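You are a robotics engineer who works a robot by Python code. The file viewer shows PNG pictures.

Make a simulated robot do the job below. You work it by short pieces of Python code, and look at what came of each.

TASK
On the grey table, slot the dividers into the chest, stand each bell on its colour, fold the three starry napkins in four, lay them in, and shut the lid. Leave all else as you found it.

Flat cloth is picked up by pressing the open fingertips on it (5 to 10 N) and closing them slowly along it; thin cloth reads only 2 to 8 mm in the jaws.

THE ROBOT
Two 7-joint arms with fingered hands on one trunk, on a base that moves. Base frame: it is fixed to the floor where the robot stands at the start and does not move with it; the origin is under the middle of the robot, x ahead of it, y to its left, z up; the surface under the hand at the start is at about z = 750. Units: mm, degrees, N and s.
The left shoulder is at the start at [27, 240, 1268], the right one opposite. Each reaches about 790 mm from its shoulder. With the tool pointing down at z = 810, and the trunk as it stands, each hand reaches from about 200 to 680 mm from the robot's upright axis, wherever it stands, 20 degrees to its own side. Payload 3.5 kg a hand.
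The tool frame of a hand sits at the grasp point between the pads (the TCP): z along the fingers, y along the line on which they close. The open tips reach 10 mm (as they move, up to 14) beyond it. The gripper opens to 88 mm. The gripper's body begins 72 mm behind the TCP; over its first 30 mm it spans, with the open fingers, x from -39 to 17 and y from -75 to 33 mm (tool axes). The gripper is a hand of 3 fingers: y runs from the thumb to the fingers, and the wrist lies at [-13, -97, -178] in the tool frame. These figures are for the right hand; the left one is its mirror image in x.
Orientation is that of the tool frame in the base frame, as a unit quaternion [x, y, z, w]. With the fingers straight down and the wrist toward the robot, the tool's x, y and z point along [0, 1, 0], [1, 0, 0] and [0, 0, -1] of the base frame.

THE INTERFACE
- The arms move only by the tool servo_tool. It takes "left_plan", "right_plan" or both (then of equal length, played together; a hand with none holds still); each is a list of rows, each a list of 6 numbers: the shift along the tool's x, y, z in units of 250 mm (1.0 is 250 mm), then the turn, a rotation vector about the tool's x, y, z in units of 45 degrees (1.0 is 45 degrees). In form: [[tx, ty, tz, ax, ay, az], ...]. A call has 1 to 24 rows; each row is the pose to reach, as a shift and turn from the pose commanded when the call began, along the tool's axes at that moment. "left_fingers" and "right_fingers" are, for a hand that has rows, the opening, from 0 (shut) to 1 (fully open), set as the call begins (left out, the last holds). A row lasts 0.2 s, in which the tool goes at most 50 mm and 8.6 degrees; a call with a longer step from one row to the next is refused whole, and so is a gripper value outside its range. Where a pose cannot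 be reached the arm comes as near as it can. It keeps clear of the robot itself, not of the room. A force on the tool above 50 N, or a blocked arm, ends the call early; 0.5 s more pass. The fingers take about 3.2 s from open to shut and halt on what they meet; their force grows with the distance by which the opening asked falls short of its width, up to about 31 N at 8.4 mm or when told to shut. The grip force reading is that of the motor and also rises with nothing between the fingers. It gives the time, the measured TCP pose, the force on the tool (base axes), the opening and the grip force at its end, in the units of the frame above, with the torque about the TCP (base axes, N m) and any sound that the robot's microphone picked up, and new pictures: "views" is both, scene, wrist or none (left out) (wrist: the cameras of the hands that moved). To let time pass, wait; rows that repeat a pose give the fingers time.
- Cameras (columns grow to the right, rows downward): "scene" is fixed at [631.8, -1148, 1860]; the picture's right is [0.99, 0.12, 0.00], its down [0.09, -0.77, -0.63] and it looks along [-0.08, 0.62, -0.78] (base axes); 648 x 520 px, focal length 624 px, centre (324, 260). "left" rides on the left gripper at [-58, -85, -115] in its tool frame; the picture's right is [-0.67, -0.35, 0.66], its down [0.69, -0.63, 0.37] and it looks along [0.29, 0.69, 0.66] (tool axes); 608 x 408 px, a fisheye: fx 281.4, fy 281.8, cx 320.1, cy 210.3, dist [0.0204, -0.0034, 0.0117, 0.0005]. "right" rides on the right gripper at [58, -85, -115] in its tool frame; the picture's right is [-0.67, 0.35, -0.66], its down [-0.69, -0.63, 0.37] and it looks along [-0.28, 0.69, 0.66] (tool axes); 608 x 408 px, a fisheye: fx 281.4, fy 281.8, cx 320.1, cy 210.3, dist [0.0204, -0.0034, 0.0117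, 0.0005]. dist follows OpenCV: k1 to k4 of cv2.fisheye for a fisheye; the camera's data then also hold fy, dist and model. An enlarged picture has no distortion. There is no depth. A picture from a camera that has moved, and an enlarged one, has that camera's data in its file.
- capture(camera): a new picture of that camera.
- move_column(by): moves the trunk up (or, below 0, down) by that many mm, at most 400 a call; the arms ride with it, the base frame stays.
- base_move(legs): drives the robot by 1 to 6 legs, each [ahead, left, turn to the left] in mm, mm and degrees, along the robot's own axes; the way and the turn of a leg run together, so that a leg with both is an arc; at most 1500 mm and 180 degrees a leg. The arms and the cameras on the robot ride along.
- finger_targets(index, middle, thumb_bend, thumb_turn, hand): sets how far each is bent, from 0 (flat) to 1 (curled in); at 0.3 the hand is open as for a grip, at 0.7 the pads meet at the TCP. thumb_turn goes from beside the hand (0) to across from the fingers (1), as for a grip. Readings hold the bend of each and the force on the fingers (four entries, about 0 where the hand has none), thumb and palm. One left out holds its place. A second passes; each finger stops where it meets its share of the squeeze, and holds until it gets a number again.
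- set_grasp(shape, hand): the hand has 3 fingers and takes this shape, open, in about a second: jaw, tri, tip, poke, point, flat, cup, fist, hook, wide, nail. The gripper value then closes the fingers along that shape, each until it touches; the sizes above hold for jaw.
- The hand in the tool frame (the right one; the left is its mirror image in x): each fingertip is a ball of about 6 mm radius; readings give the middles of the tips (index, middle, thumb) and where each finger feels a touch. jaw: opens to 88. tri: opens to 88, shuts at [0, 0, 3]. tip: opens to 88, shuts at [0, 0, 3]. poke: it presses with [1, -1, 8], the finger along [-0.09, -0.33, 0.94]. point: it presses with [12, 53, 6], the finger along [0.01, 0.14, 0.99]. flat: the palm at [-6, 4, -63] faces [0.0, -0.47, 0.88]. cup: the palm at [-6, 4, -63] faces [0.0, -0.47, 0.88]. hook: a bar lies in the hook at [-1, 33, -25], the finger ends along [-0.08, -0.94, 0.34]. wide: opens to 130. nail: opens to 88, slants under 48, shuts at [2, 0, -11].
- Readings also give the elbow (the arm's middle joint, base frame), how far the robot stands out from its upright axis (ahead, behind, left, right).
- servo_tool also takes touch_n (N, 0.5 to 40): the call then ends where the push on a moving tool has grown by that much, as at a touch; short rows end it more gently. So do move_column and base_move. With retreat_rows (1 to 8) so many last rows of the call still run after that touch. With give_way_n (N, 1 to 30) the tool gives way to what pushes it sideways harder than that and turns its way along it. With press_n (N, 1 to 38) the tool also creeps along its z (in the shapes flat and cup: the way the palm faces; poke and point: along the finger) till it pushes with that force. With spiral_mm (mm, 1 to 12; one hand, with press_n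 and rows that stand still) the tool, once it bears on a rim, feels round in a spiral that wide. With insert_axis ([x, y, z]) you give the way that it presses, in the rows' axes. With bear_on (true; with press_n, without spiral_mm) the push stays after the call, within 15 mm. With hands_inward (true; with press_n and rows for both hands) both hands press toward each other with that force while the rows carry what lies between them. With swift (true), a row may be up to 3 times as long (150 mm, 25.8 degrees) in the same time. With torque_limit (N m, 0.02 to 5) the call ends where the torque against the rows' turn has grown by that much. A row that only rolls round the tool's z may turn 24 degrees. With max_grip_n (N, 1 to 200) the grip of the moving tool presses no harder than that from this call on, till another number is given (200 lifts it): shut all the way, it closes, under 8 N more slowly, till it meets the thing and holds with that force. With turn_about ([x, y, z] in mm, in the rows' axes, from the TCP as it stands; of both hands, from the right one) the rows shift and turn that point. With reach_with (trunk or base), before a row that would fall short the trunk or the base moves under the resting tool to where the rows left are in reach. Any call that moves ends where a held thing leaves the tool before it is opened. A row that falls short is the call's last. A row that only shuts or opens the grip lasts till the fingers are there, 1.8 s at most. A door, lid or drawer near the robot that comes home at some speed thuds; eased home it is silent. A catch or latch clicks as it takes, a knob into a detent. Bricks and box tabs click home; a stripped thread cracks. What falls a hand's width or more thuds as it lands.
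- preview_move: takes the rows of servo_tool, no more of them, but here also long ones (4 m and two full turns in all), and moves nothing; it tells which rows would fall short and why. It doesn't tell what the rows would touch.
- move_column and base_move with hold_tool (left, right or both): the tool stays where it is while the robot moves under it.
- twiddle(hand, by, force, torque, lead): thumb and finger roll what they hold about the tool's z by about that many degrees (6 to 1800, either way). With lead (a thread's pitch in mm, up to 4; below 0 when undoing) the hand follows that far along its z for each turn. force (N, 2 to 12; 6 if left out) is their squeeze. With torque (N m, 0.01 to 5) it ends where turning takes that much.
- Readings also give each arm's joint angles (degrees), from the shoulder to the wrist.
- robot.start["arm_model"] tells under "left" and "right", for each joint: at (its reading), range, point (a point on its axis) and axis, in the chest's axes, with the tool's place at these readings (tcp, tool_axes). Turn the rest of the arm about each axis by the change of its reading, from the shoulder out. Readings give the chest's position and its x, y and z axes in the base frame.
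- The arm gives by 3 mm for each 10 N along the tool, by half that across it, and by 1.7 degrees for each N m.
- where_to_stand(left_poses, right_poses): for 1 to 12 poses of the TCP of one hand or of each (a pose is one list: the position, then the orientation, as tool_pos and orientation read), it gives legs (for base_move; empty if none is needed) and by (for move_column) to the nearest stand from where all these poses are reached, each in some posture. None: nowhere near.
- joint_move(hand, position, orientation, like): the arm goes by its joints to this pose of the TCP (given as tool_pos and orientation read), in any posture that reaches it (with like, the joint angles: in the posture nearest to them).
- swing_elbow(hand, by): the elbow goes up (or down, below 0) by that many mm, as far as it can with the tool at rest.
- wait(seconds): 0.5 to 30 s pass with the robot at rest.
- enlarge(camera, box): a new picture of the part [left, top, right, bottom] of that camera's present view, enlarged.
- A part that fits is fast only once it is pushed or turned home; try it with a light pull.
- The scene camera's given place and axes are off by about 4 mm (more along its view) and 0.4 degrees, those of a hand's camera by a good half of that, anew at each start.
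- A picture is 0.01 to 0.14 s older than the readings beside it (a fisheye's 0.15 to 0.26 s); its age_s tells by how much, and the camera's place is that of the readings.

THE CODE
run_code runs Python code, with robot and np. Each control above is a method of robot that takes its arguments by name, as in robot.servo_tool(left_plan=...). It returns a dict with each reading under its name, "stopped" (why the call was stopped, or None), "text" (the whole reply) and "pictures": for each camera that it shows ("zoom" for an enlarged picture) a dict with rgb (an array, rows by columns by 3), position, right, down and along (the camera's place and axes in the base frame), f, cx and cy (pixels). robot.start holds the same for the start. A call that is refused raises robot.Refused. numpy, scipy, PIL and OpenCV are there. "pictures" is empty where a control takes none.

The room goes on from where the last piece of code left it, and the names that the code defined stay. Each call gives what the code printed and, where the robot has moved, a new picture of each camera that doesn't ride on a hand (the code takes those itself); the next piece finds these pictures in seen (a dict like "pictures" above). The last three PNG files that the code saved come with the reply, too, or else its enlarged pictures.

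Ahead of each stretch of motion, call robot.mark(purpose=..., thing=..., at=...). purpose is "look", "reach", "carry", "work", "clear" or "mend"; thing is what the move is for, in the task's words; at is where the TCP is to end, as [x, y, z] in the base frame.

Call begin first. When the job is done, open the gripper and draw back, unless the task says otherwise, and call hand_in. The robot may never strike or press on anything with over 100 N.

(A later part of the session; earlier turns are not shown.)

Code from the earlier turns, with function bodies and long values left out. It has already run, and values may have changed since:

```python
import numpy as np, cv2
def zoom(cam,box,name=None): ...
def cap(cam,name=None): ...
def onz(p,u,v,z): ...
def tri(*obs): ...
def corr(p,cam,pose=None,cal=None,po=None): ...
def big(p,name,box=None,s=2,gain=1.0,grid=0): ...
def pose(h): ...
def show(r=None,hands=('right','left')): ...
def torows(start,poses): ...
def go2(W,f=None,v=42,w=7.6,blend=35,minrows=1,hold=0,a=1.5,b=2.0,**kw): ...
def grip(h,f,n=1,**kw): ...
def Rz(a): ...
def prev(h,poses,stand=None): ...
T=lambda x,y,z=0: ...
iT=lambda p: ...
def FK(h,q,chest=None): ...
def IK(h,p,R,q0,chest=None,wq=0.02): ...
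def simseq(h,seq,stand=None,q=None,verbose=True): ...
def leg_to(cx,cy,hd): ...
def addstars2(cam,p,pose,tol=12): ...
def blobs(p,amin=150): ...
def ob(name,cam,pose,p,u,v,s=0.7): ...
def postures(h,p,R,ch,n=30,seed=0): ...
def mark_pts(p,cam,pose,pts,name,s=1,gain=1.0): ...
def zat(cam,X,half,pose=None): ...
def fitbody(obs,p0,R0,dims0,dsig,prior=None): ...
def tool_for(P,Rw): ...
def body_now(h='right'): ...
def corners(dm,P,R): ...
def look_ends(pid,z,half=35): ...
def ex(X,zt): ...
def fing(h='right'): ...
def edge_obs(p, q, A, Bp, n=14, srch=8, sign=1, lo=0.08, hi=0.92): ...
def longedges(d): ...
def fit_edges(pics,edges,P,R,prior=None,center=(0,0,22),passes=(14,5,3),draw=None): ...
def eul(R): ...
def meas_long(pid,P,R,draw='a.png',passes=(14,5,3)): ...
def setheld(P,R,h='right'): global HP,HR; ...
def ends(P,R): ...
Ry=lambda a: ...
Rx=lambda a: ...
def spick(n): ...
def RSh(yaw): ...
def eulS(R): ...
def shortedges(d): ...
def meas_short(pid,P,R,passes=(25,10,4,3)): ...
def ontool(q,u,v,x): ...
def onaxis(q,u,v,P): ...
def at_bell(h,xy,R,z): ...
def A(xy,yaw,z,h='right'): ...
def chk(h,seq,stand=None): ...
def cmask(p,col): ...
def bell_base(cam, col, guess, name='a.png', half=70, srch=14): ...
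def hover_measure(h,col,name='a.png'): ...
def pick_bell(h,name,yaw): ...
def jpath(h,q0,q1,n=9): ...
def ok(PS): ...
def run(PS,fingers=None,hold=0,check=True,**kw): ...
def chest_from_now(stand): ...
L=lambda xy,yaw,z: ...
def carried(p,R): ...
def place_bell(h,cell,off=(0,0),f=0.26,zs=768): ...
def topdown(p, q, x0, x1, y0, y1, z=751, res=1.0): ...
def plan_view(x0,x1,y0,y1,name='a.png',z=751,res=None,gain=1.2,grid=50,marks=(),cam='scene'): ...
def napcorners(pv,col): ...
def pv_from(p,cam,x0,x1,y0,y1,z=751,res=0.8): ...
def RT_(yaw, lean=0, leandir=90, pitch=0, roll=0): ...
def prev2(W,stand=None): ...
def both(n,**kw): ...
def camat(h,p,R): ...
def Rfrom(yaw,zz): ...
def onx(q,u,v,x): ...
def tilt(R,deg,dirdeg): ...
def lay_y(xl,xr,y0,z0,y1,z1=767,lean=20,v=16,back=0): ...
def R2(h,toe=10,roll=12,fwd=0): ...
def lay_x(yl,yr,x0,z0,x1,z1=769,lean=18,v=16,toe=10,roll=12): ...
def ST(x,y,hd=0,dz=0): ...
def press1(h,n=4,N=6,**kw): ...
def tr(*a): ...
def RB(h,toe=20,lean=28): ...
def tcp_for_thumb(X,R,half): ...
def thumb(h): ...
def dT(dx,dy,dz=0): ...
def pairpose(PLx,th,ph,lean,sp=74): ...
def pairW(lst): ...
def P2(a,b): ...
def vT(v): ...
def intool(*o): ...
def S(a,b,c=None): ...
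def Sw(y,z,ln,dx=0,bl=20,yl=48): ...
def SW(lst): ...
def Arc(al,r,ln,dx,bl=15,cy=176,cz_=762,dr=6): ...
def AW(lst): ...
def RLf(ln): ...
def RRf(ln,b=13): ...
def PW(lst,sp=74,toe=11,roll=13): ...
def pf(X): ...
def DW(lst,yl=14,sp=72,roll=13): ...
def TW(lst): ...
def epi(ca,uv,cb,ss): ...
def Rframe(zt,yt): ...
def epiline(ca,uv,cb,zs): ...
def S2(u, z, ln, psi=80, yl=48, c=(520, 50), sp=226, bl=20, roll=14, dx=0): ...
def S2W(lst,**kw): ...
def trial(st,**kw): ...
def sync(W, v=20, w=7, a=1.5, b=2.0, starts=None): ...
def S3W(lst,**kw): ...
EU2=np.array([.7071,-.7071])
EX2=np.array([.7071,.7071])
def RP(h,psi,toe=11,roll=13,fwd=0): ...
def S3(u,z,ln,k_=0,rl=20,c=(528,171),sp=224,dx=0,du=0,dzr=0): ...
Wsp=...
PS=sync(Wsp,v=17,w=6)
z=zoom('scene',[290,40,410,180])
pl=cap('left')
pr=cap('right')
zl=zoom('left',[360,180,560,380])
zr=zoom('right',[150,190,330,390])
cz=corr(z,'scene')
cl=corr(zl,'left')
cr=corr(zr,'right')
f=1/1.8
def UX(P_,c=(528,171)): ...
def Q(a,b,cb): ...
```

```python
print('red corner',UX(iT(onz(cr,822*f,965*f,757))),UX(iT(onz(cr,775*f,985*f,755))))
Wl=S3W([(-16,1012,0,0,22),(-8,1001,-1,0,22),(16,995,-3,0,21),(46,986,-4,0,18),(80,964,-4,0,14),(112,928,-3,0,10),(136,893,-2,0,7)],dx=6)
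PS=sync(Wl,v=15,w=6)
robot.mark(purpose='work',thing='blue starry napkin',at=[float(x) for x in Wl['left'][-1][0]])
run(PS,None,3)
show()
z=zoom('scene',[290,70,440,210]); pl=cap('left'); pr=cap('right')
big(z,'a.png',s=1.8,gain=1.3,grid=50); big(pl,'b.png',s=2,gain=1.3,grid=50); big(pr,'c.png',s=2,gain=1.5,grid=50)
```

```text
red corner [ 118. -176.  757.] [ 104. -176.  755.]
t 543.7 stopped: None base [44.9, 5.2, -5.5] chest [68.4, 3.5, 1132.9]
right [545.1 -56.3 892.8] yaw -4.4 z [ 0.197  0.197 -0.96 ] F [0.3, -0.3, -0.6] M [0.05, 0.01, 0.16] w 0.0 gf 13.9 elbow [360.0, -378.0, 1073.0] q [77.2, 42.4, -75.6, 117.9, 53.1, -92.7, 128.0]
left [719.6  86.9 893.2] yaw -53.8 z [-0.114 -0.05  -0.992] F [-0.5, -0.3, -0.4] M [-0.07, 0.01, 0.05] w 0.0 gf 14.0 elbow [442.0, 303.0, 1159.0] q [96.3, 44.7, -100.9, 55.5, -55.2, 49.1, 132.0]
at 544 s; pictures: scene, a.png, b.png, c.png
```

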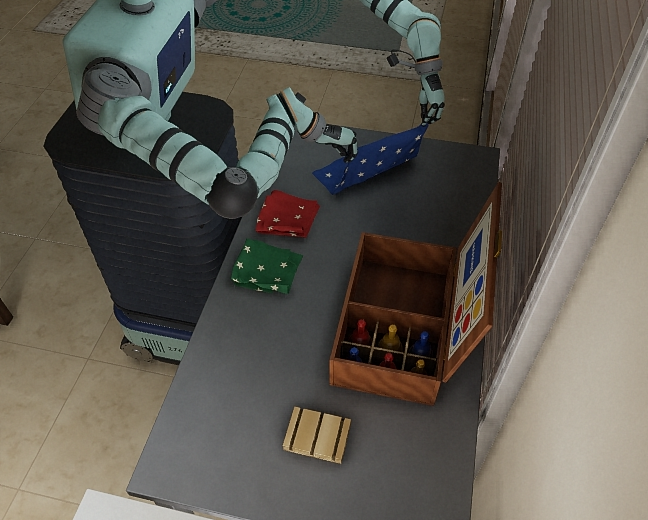

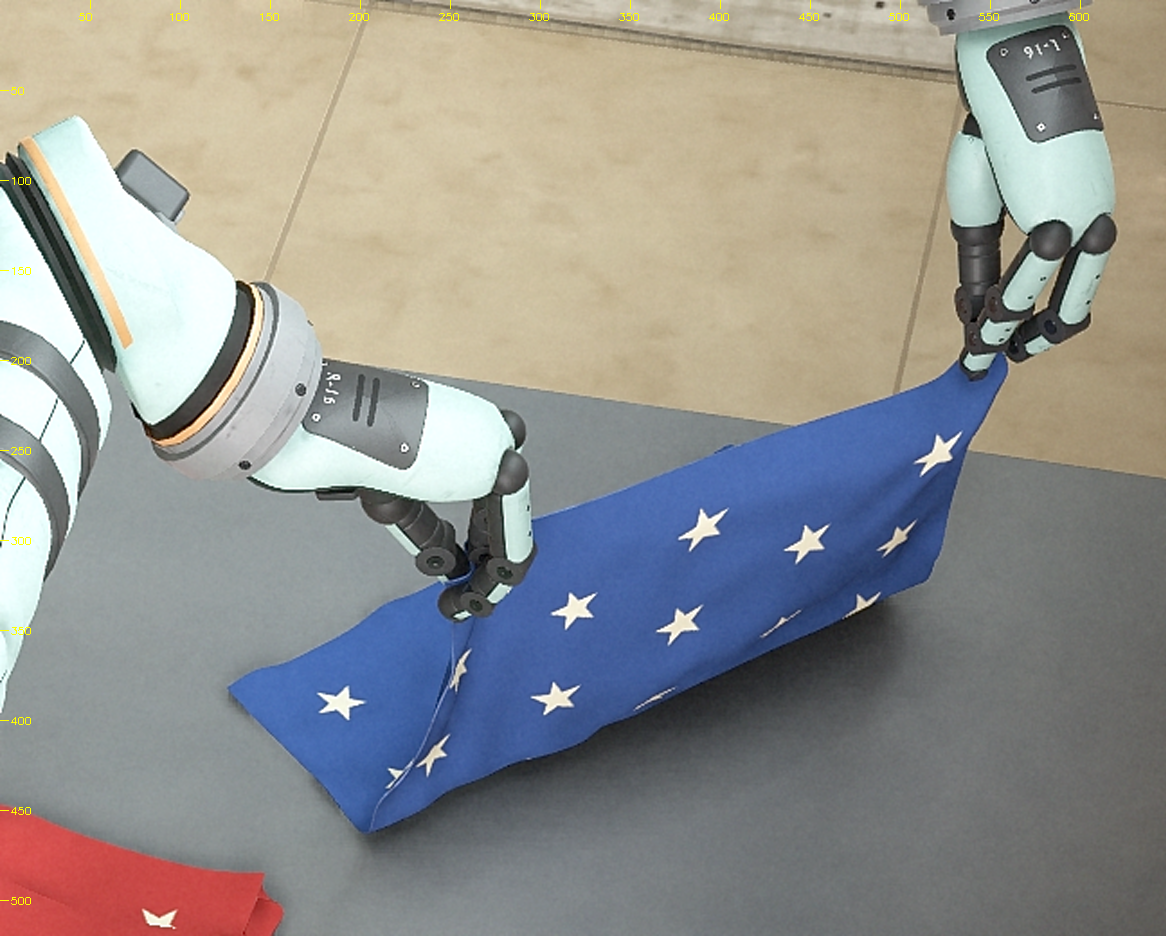

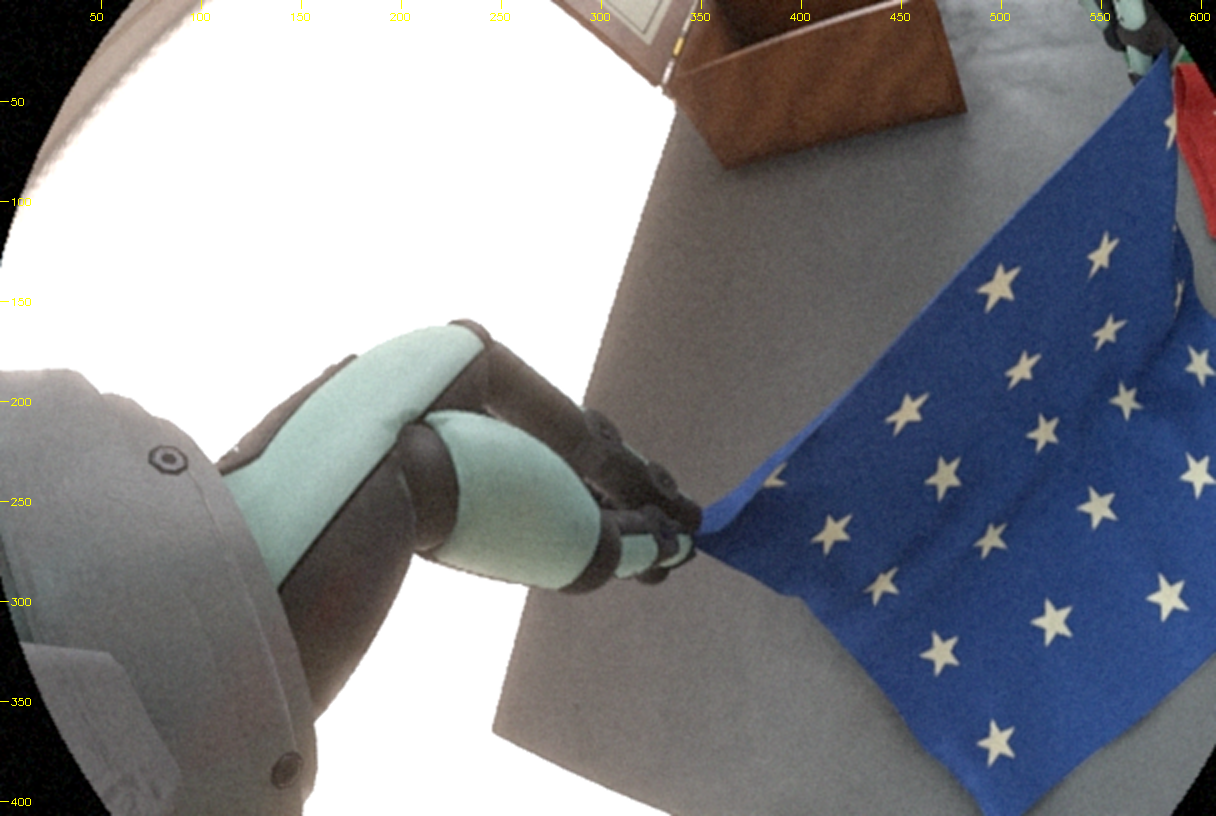

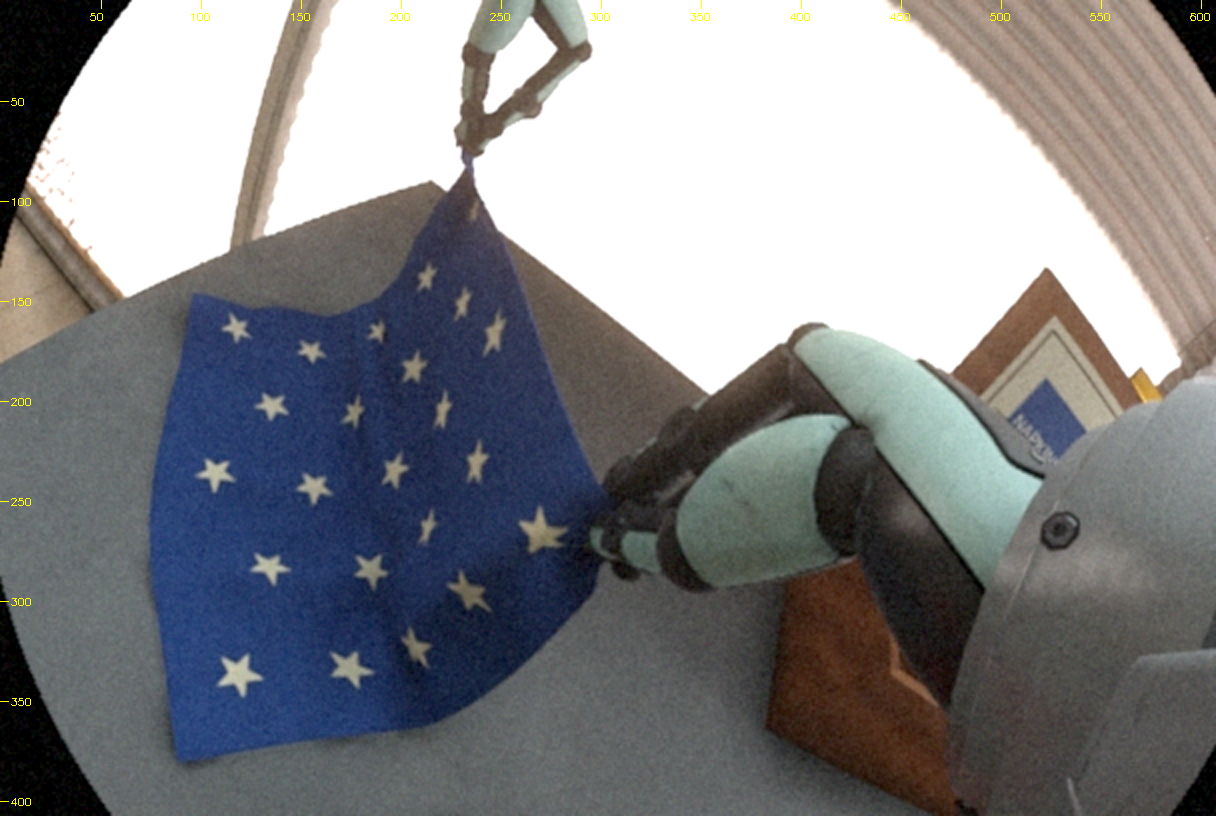

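```python
cz=corr(z,'scene'); cl=corr(pl,'left'); cr=corr(pr,'right')
def Q2(a,ca,b,cb,sa=2,sb=2):
    X,e=tri((ca,a[0]/sa,a[1]/sa),(cb,b[0]/sb,b[1]/sb)); return UX(iT(X)).tolist(),round(float(e[0]),1)
print('near corner',Q2((229,690),cz,(176,761),cr,1.8),UX(iT(onz(cr,88,380.5,753))),'far corner',UX(iT(onz(cr,96.5,146.5,753))))
print('near col',[Q2(a,cz,b,cr,1.8) for a,b in (((341,703),(238,675)),((398,775),(351,668)),((434,755),(416,648)),((459,668),(468,592)))])
print('far col',[Q2(a,cl,b,cr) for a,b in (((996,743),(236,327)),((939,654),(311,351)),((882,586),(377,330)),((832,534),(427,277)),((775,478),(473,208)))])
print('mid col',[Q2(a,cl,b,cr) for a,b in (((1167,599),(214,474)),((1097,508),(314,488)),((1043,432),(395,470)),((1023,369),(442,410)),((998,287),(494,333)))])
print(UX(iT(pose('left')[0])),UX(iT(pose('right')[0])))
```

```text
near corner ([8.0, -130.0, 751.0], 0.7) [   8. -131.  753.] far corner [  5. 121. 753.]
near col [([38.0, -98.0, 750.0], 0.7), ([86.0, -101.0, 754.0], 0.9), ([109.0, -102.0, 783.0], 0.5), ([116.0, -97.0, 830.0], 0.6)]
far col [([36.0, 90.0, 758.0], 0.4), ([83.0, 87.0, 750.0], 0.1), ([119.0, 87.0, 773.0], 0.1), ([135.0, 88.0, 818.0], 0.2), ([141.0, 88.0, 867.0], 0.6)]
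mid col [([30.0, -2.0, 751.0], 0.1), ([81.0, -8.0, 752.0], 0.0), ([119.0, -10.0, 773.0], 0.1), ([129.0, -8.0, 819.0], 0.1), ([135.0, -5.0, 866.0], 0.3)]
[136. 118. 893.] [ 136. -108.  893.]
at 544 s; pictures: none, as the robot has not moved
```

```python
from scipy.optimize import minimize
def solve(hand,th0,Lg,Ltot=252,u0=0,fixed=None,tk=3.0,Hh=None):
    N=len(th0); ds=Ltot/N
    def xy(th): return u0+np.r_[0,np.cumsum(np.cos(th))]*ds,np.r_[0,np.cumsum(np.sin(th))]*ds
    def E(th):
        x,y=xy(th); d=np.diff(np.r_[0,th])
        e=0.5*Lg**3*np.sum(d**2)/ds+ds*y.sum()
        gx=np.zeros(N+1); gy=np.full(N+1,ds)
        top=np.r_[False,th>np.pi/2]; top=np.maximum.accumulate(top)&(np.arange(N+1)>0)
        pen=np.minimum(0,y-np.where(top,tk,0)); e+=0.5*60*np.sum(pen**2); gy+=60*pen
        kk=40; e+=.5*kk*((x[-1]-hand[0])**2+(y[-1]-hand[1])**2); gx[-1]+=kk*(x[-1]-hand[0]); gy[-1]+=kk*(y[-1]-hand[1])
        if fixed:
            for i,xi in fixed.items(): e+=.5*kk*(x[i]-xi)**2; gx[i]+=kk*(x[i]-xi)
        cx=np.cumsum(gx[::-1])[::-1][1:]; cy=np.cumsum(gy[::-1])[::-1][1:]
        g=ds*(-np.sin(th)*cx+np.cos(th)*cy)+Lg**3/ds*(d-np.r_[d[1:],0])
        return e,g
    r=minimize(E,th0,jac=True,method='BFGS',options=dict(gtol=1e-2,maxiter=2000)); x,y=xy(r.x)
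    return r.x,x,y,40*(hand[0]-x[-1])
N_=42; s_=np.linspace(0,252,N_+1); th0=np.where(s_[1:]>115,np.pi/2*.9,0.)
for Lg in (12,16,20,25,30):
    th,x,y,H=solve((136,138),th0,Lg,u0=1); print(Lg,[(round(np.interp(s,s_,x)),round(752+np.interp(s,s_,y))) for s in (81,130,179,228)],round(H,1))
def simpath(path,Lg,u0=1,start=(136,138)):
    th=solve(start,th0,Lg,u0=u0)[0]; fixed={}; P_=np.array([start]+path,float); out=[]
    d=np.r_[0,np.cumsum(np.linalg.norm(np.diff(P_,axis=0),axis=1))]
    for t in np.arange(6,d[-1]+5.9,6):
        hd=(np.interp(t,d,P_[:,0]),np.interp(t,d,P_[:,1])); th,x,y,H=solve(hd,th,Lg,u0=u0,fixed=fixed)
        top=np.maximum.accumulate(np.r_[False,th>np.pi/2])
        if not fixed:
            j=[i for i in range(N_) if top[i] and y[i]<3.05 and i>np.argmax(top)+2]
            if j: fixed={j[0]:x[j[0]]}; out.append(('touch',np.round(hd),'top-bottom',round(-(x[j[0]]-(260-s_[j[0]])-u0),1)))
        out.append((np.round(hd).tolist(),round(H,1),round(x.max(),1),round(y[top].min(),1) if top.any() else None))
    return out
prevp=[(144,124),(110,122),(65,105),(31,73),(16,41),(12,23),(0,15)]
for Lg in (16,20,25):
    o=simpath(prevp,Lg,u0=0); print(Lg,[q for q in o if q[0]=='touch'],o[-3:])
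```

```text
12 [(82, 752), (125, 765), (133, 814), (135, 862)] 4.1
16 [(82, 752), (126, 766), (134, 814), (135, 863)] 2.5
20 [(82, 752), (126, 766), (135, 814), (136, 863)] 0.7
25 [(82, 752), (126, 767), (137, 814), (136, 863)] -2.1
30 [(82, 752), (126, 767), (139, 814), (137, 863)] -5.4
16 [('touch', array([49., 90.]), 'top-bottom', np.float64(33.5))] [([8.0, 20.0], np.float64(14.5), np.float64(108.5), np.float64(2.4)), ([3.0, 17.0], np.float64(14.9), np.float64(108.5), np.float64(2.4)), ([0.0, 15.0], np.float64(19.8), np.float64(108.6), np.float64(2.1))]
20 [('touch', array([36., 78.]), 'top-bottom', np.float64(31.4))] [([8.0, 20.0], np.float64(28.3), np.float64(108.7), np.float64(2.1)), ([3.0, 17.0], np.float64(38.2), np.float64(108.8), np.float64(2.1)), ([0.0, 15.0], np.float64(52.1), np.float64(109.0), np.float64(1.7))]
25 [('touch', array([21., 52.]), 'top-bottom', np.float64(17.7))] [([8.0, 20.0], np.float64(92.9), np.float64(114.4), np.float64(2.1)), ([3.0, 17.0], np.float64(93.2), np.float64(114.4), np.float64(2.3)), ([0.0, 15.0], np.float64(86.7), np.float64(114.4), np.float64(2.4))]
at 544 s; pictures: none, as the robot has not moved
```

```python
cands={'A':[(140,122),(110,112),(75,92),(45,66),(25,40),(12,15)],
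 'B':[(138,120),(110,104),(78,84),(50,60),(28,36),(12,15)],
 'C':[(134,118),(105,96),(78,74),(52,52),(30,32),(12,15)]}
def simpath2(path,Lg,u0=3,start=(136,138),Lt=250):
    s_=np.linspace(0,Lt,N_+1); th=solve(start,th0,Lg,Lt,u0=u0)[0]; fixed={}; P_=np.array([start]+path,float); out=[]; res=None
    d=np.r_[0,np.cumsum(np.linalg.norm(np.diff(P_,axis=0),axis=1))]
    for t in np.arange(5,d[-1]+4.9,5):
        hd=(np.interp(t,d,P_[:,0]),np.interp(t,d,P_[:,1])); th,x,y,H=solve(hd,th,Lg,Lt,u0=u0,fixed=fixed)
        top=np.maximum.accumulate(np.r_[False,th>np.pi/2])
        if not fixed:
            j=[i for i in range(N_) if top[i] and y[i]<3.05 and i>np.argmax(top)+2]
            if j: fixed={j[0]:x[j[0]]}; res=(np.round(hd).tolist(),round(-(x[j[0]]-(260-s_[j[0]])-u0),1))
        out.append((np.round(hd).tolist(),round(H),round(x.max()),[(round(np.interp(s,s_,x)),round(752+np.interp(s,s_,y))) for s in (130,179,228)]))
    return res,out
for nm,pth in cands.items():
    for Lg in (15,20,25):
        res,o=simpath2(pth,Lg); print(nm,Lg,res,'H',[q[1] for q in o[::4]],o[-1])
        if nm=='C':
            for q in o[10::6]: print('    ',q)
```

```text
A 15 ([66.0, 84.0], np.float64(15.9)) H [1, -7, -13, -15, -10, 0, -1, 1, 8, 31] ([12.0, 15.0], 44, 121, [(117, 765), (70, 755), (21, 754)])
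A 20 ([47.0, 68.0], np.float64(16.6)) H [-1, -11, -17, -19, -18, -13, 3, 7, 19, 67] ([12.0, 15.0], 83, 119, [(116, 770), (71, 765), (25, 755)])
A 25 ([32.0, 49.0], np.float64(9.3)) H [-4, -14, -21, -24, -24, -21, -14, -3, 19, 70] ([12.0, 15.0], 76, 122, [(120, 768), (76, 764), (29, 756)])
B 15 ([69.0, 76.0], np.float64(4.2)) H [0, -8, -14, -14, -9, 0, -2, -2, 1, -3] ([12.0, 15.0], -3, 126, [(126, 761), (80, 755), (31, 756)])
B 20 ([50.0, 60.0], np.float64(5.2)) H [-2, -12, -18, -19, -17, -11, 2, 6, 16, 19] ([12.0, 15.0], 19, 124, [(123, 764), (79, 757), (31, 756)])
B 25 ([33.0, 42.0], np.float64(0.5)) H [-5, -15, -22, -24, -23, -19, -14, 1, 4, -49] ([12.0, 15.0], -49, 124, [(124, 766), (81, 761), (34, 758)])
C 15 ([75.0, 72.0], np.float64(-6.8)) H [0, -9, -14, -13, -6, -1, -4, -11, -52] ([12.0, 15.0], -180, 130, [(129, 758), (86, 755), (38, 759)])
     ([106.0, 97.0], -14, 149, [(133, 752), (134, 783), (111, 825)])
     ([83.0, 78.0], -6, 142, [(133, 752), (110, 767), (86, 806)])
     ([60.0, 59.0], -2, 132, [(131, 756), (91, 755), (62, 787)])
     ([37.0, 39.0], -11, 132, [(131, 756), (91, 755), (47, 770)])
     ([16.0, 18.0], -128, 131, [(130, 758), (88, 755), (39, 761)])
C 20 ([56.0, 55.0], np.float64(-5.5)) H [-3, -13, -18, -19, -17, -9, 1, -1, -36] ([12.0, 15.0], -156, 128, [(127, 761), (85, 757), (37, 759)])
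     ([106.0, 97.0], -19, 151, [(133, 752), (141, 786), (114, 826)])
     ([83.0, 78.0], -17, 149, [(133, 751), (130, 779), (92, 808)])
     ([60.0, 59.0], -2, 135, [(132, 755), (98, 761), (64, 788)])
     ([37.0, 39.0], -1, 130, [(129, 759), (89, 757), (46, 769)])
     ([16.0, 18.0], -106, 128, [(128, 760), (87, 757), (39, 761)])
C 25 ([37.0, 39.0], np.float64(-6.0)) H [-5, -16, -23, -24, -22, -18, -11, 4, -33] ([12.0, 15.0], -157, 127, [(126, 763), (85, 764), (37, 761)])
     ([106.0, 97.0], -24, 152, [(133, 752), (146, 788), (117, 828)])
     ([83.0, 78.0], -22, 151, [(133, 752), (138, 785), (97, 812)])
     ([60.0, 59.0], -16, 145, [(133, 752), (122, 780), (76, 794)])
     ([37.0, 39.0], 4, 128, [(128, 761), (89, 760), (46, 770)])
     ([16.0, 18.0], -100, 127, [(127, 763), (87, 765), (39, 762)])
at 544 s; pictures: none, as the robot has not moved
```

```python
def S4(ul,zl_,ur,zr_,ln,k_,rl,xl=118,xr=-108,c=(528,171)):
    l=np.array(c)+ul*EU2+xl*EX2; r_=np.array(c)+ur*EU2+xr*EX2
    RL=tilt(RT_(-48-22*k_,rl,45),ln,135); RR=tilt(RT_(3-3*k_,16-2*k_,225),ln*0.8,135)
    return {'left':(T(l[0],l[1],zl_),RL),'right':(T(r_[0],r_[1],zr_),RR)}
def S4W(lst,**kw):
    ps=[S4(*a,**kw) for a in lst]; return {h:[q[h] for q in ps] for h in ('left','right')}
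Wl=S4W([(135,875,137,867,1,.1,8),(108,855,112,846,7,.3,11),(78,834,84,826,13,.55,14),(51,811,58,803,18,.8,14)])
PS=sync(Wl,v=14,w=6)
robot.mark(purpose='work',thing='blue starry napkin',at=[float(x) for x in Wl['left'][-1][0]])
run(PS,None,2)
show()
z=zoom('scene',[290,90,440,210]); pl=cap('left'); pr=cap('right')
big(z,'a.png',s=1.8,gain=1.3,grid=50); big(pl,'b.png',s=2,gain=1.3,grid=50); big(pr,'c.png',s=2,gain=1.5,grid=50)
```

```text
t 546.6 stopped: None base [44.9, 5.2, -5.5] chest [67.5, 4.6, 1133.9]
right [495.8   4.5 803.2] yaw -3.0 z [ 0.339 -0.032 -0.94 ] F [-0.3, -0.8, 0.6] M [0.33, -0.01, 0.05] w 0.0 gf 14.0 elbow [356.0, -282.0, 984.0] q [67.9, 19.8, -86.2, 107.7, 41.6, -119.3, 140.9]
left [667.  153.6 811.3] yaw -72.3 z [ 0.006 -0.386 -0.923] F [-1.4, 0.0, -0.2] M [0.04, -0.16, 0.25] w 0.0 gf 14.0 elbow [393.0, 386.0, 1054.0] q [66.5, 53.1, -74.0, 56.9, -40.2, 57.9, 76.4]
at 547 s; pictures: scene, a.png, b.png, c.png
```

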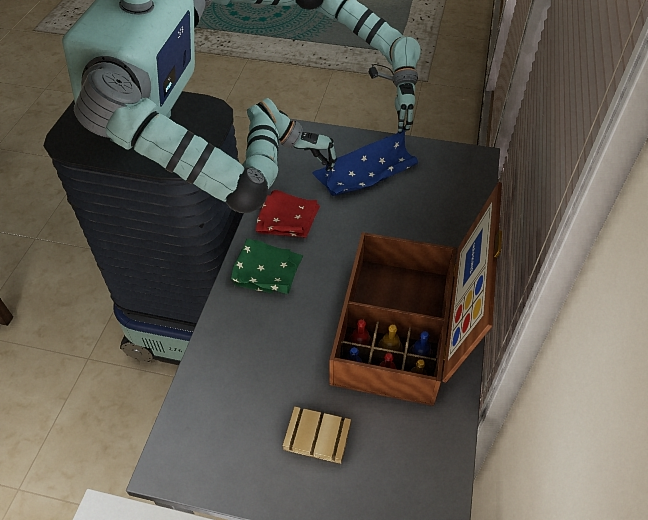

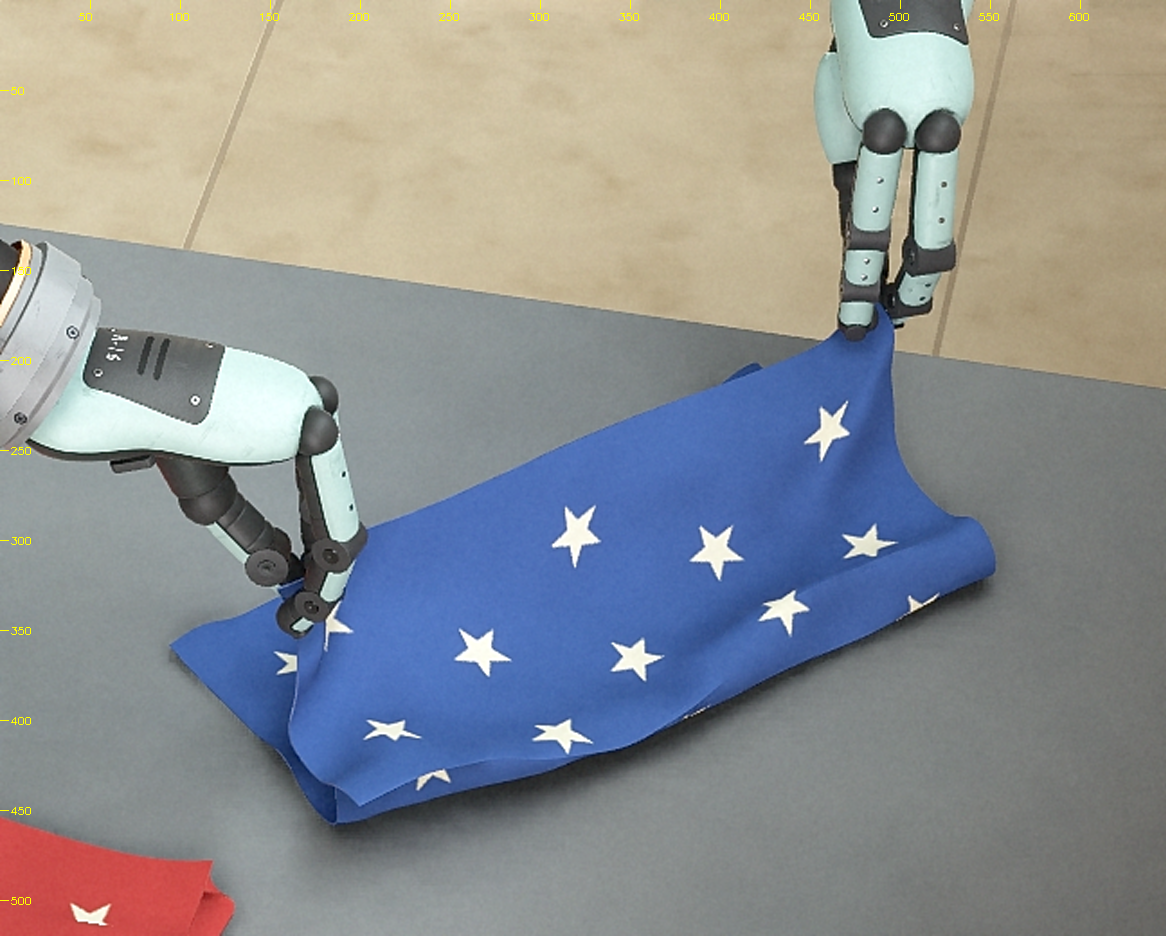

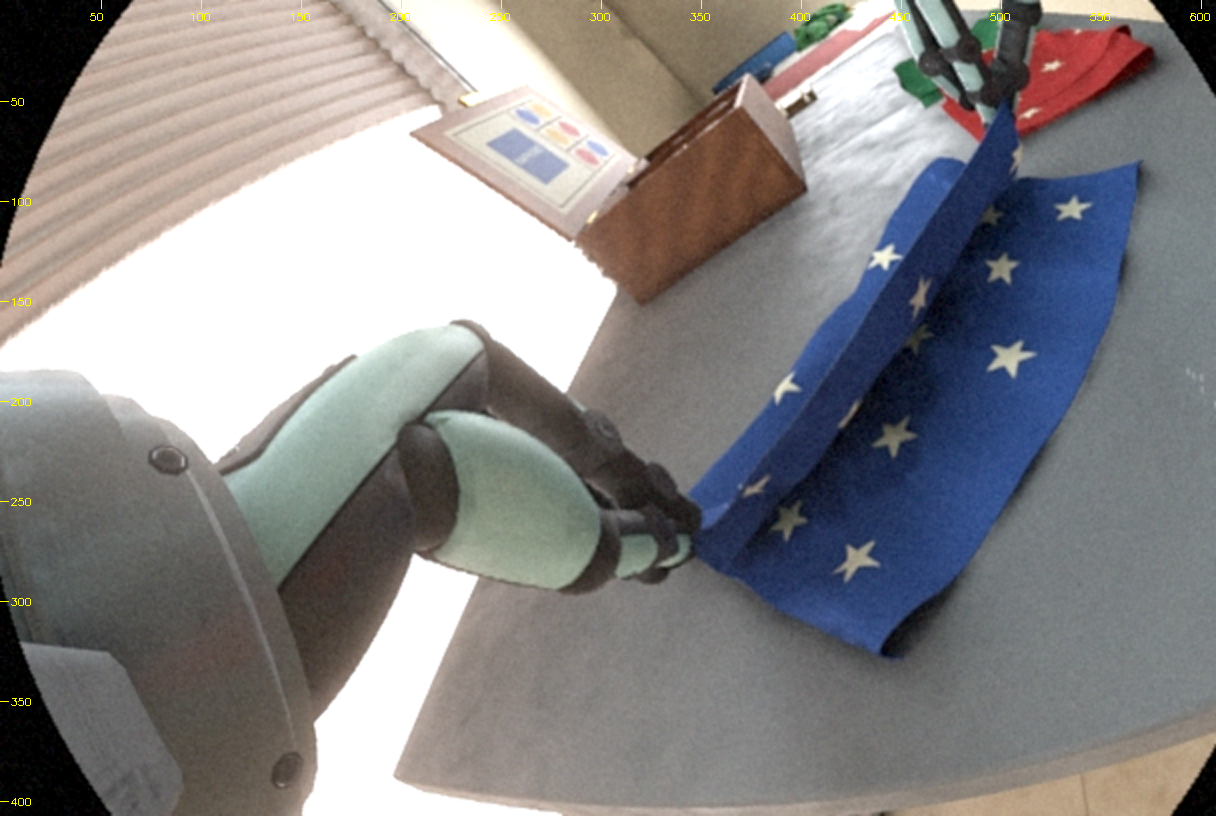

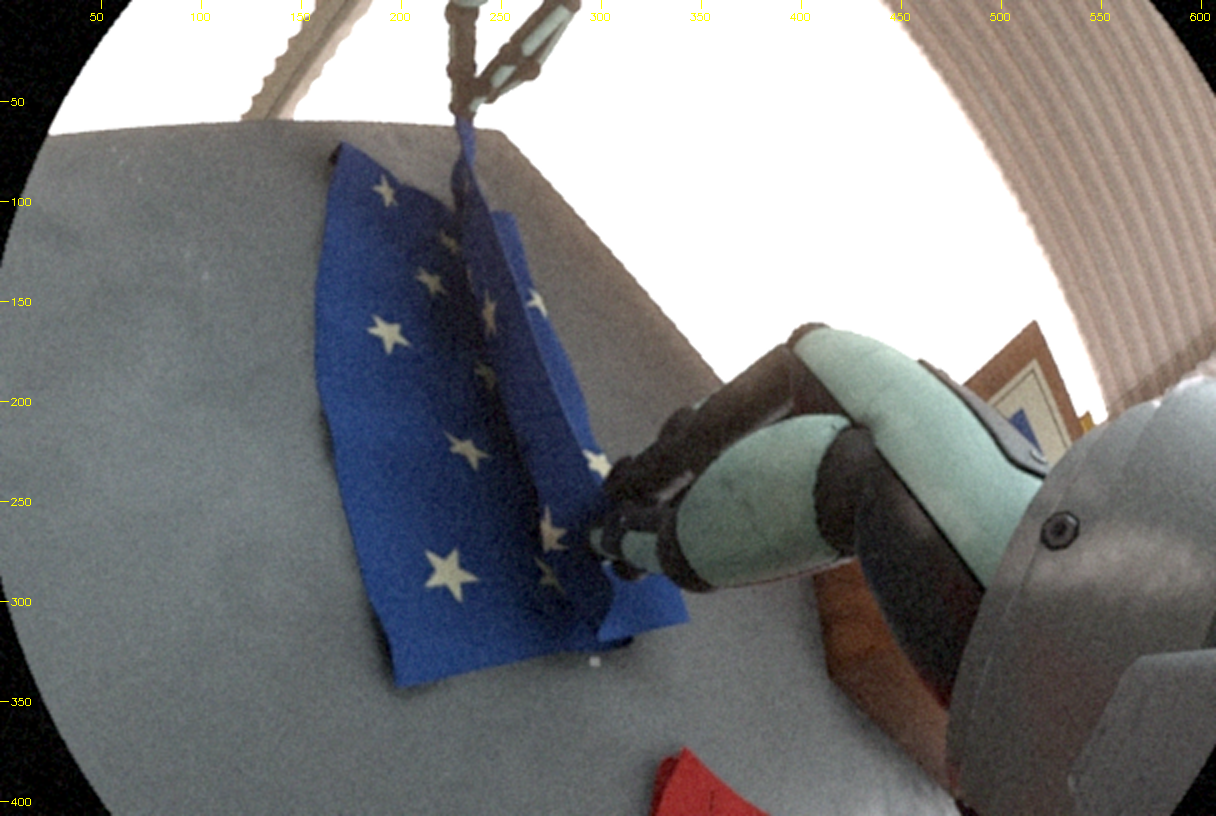

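```python
cz=corr(z,'scene'); cl=corr(pl,'left'); cr=corr(pr,'right')
print('col2 s154',Q2((563,735),cz,(597,463),cr,1.8),Q2((884,257),cl,(597,463),cr))
print('col4 s154',Q2((785,611),cz,(787,387),cl,1.8),Q2((787,387),cl,(537,302),cr))
print('r5 near',Q2((335,623),cz,(550,530),cr,1.8),'mid',Q2((577,535),cz,(489,315),cr,1.8),Q2((921,297),cl,(489,315),cr),'far',Q2((827,431),cz,(755,487),cl,1.8))
print('near loop tip',Q2((360,806),cz,(688,622),cr,1.8),'low',Q2((337,823),cz,(630,645),cr,1.8),'valley',Q2((325,783),cz,(601,640),cr,1.8))
for nm,uv in (('near r4',(392,730)),('near r3',(433,777)),('c2 203',(482,652)),('mid r4',(636,659)),('mid r3',(695,712)),('c4 203',(716,552)),('far r4',(868,543)),('far r3',(922,604))):
    print(nm,[UX(iT(onz(cz,uv[0]/1.8,uv[1]/1.8,zz))).tolist() for zz in (755,762,770,780)])
print('bottom',Q2((1072,208),cl,(450,574),cr),Q2((1011,358),cl,(388,333),cr),Q2((857,561),cl,(385,190),cr),'corners',Q2((1141,161),cl,(397,686),cr),UX(iT(onz(cl,451,329,751))))
print(UX(iT(pose('left')[0])),UX(iT(pose('right')[0])))
zr=zoom('right',[230,230,380,380]); big(zr,'c.png',s=1.5,gain=1.6,grid=50)
zs=zoom('scene',[305,150,365,205]); big(zs,'a.png',s=1.5,gain=1.4,grid=50)
```

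```text
col2 s154 ([123.0, -51.0, 764.0], 0.2) ([122.0, -52.0, 765.0], 1.0)
col4 s154 ([118.0, 39.0, 769.0], 1.4) ([115.0, 39.0, 770.0], 0.3)
r5 near ([56.0, -96.0, 782.0], 0.8) mid ([61.0, -4.0, 780.0], 0.0) ([61.0, -4.0, 781.0], 0.5) far ([69.0, 91.0, 786.0], 1.4)
near loop tip ([124.0, -130.0, 774.0], 0.5) low ([110.0, -130.0, 755.0], 0.7) valley ([94.0, -125.0, 756.0], 1.7)
near r4 [[84.0, -91.0, 755.0], [90.0, -95.0, 762.0], [97.0, -100.0, 770.0], [106.0, -106.0, 780.0]]
near r3 [[110.0, -92.0, 755.0], [115.0, -96.0, 762.0], [122.0, -101.0, 770.0], [130.0, -107.0, 780.0]]
c2 203 [[69.0, -46.0, 755.0], [75.0, -51.0, 762.0], [82.0, -55.0, 770.0], [91.0, -62.0, 780.0]]
mid r4 [[99.0, -5.0, 755.0], [105.0, -10.0, 762.0], [112.0, -15.0, 770.0], [121.0, -21.0, 780.0]]
mid r3 [[130.0, -3.0, 755.0], [136.0, -8.0, 762.0], [143.0, -13.0, 770.0], [151.0, -20.0, 780.0]]
c4 203 [[71.0, 47.0, 755.0], [77.0, 43.0, 762.0], [84.0, 37.0, 770.0], [93.0, 30.0, 780.0]]
far r4 [[95.0, 93.0, 755.0], [101.0, 88.0, 762.0], [108.0, 82.0, 770.0], [116.0, 75.0, 780.0]]
far r3 [[129.0, 91.0, 755.0], [135.0, 85.0, 762.0], [141.0, 79.0, 770.0], [149.0, 72.0, 780.0]]
bottom ([39.0, -98.0, 752.0], 0.6) ([32.0, -3.0, 753.0], 0.5) ([35.0, 90.0, 760.0], 1.0) corners ([10.0, -131.0, 753.0], 0.9) [  8. 106. 751.]
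[ 51. 119. 811.] [  58. -107.  803.]
at 547 s; pictures: c.png, a.png
```

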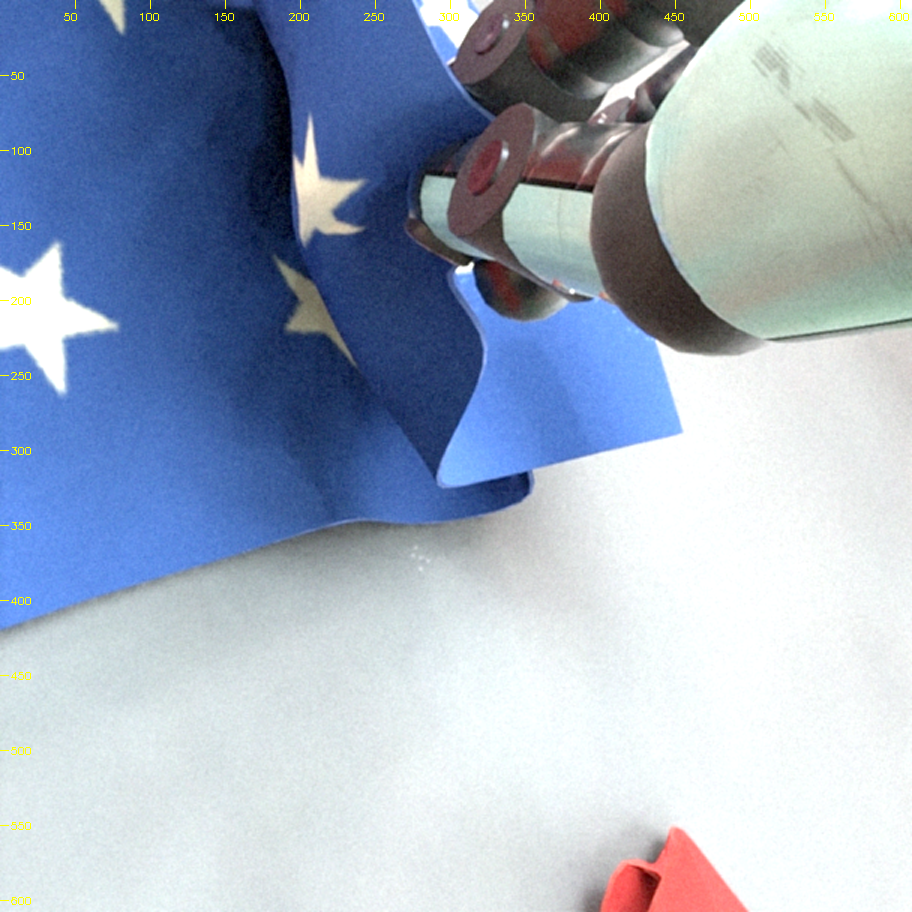

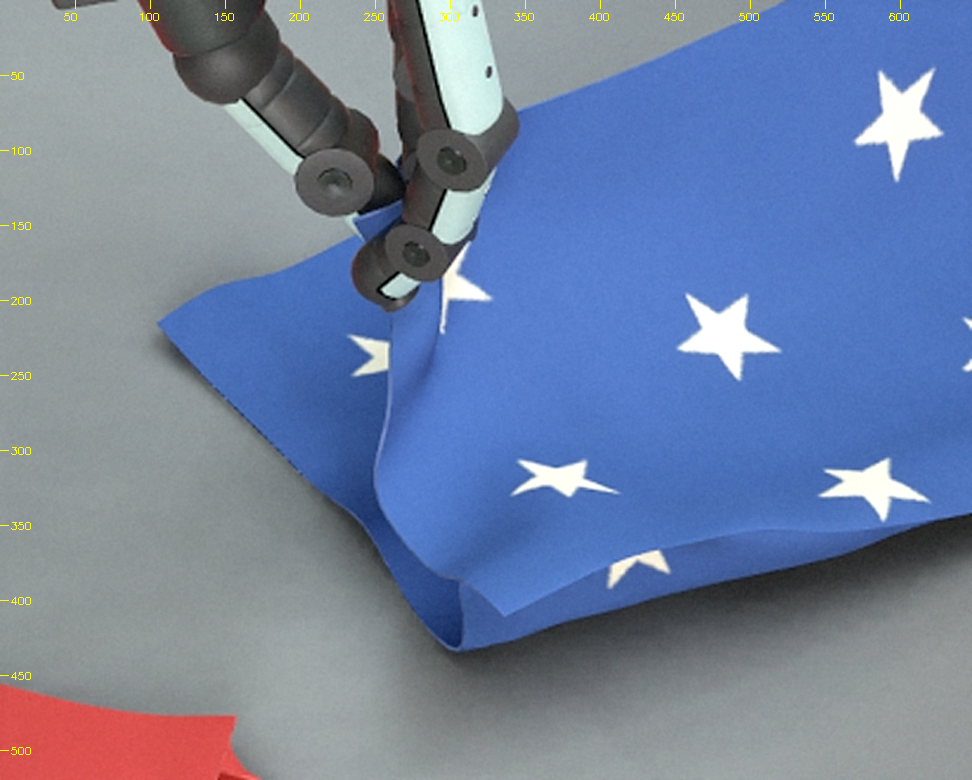

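```python
Wl=S4W([(35,811,48,804,20,.9,14),(22,796,35,789,21,1,14)])
PS=sync(Wl,v=10,w=6)
robot.mark(purpose='work',thing='blue starry napkin',at=[float(x) for x in Wl['left'][-1][0]])
run(PS,None,2)
z=zoom('scene',[290,90,440,210]); pl=cap('left'); pr=cap('right')
big(z,'a.png',s=1.8,gain=1.3,grid=50); big(pl,'b.png',s=2,gain=1.3,grid=50); big(pr,'c.png',s=2,gain=1.5,grid=50)
print(UX(iT(pose('left')[0])),UX(iT(pose('right')[0])))
```

```text
[ 22. 118. 796.] [  35. -109.  788.]
at 549 s; pictures: scene, a.png, b.png, c.png
```

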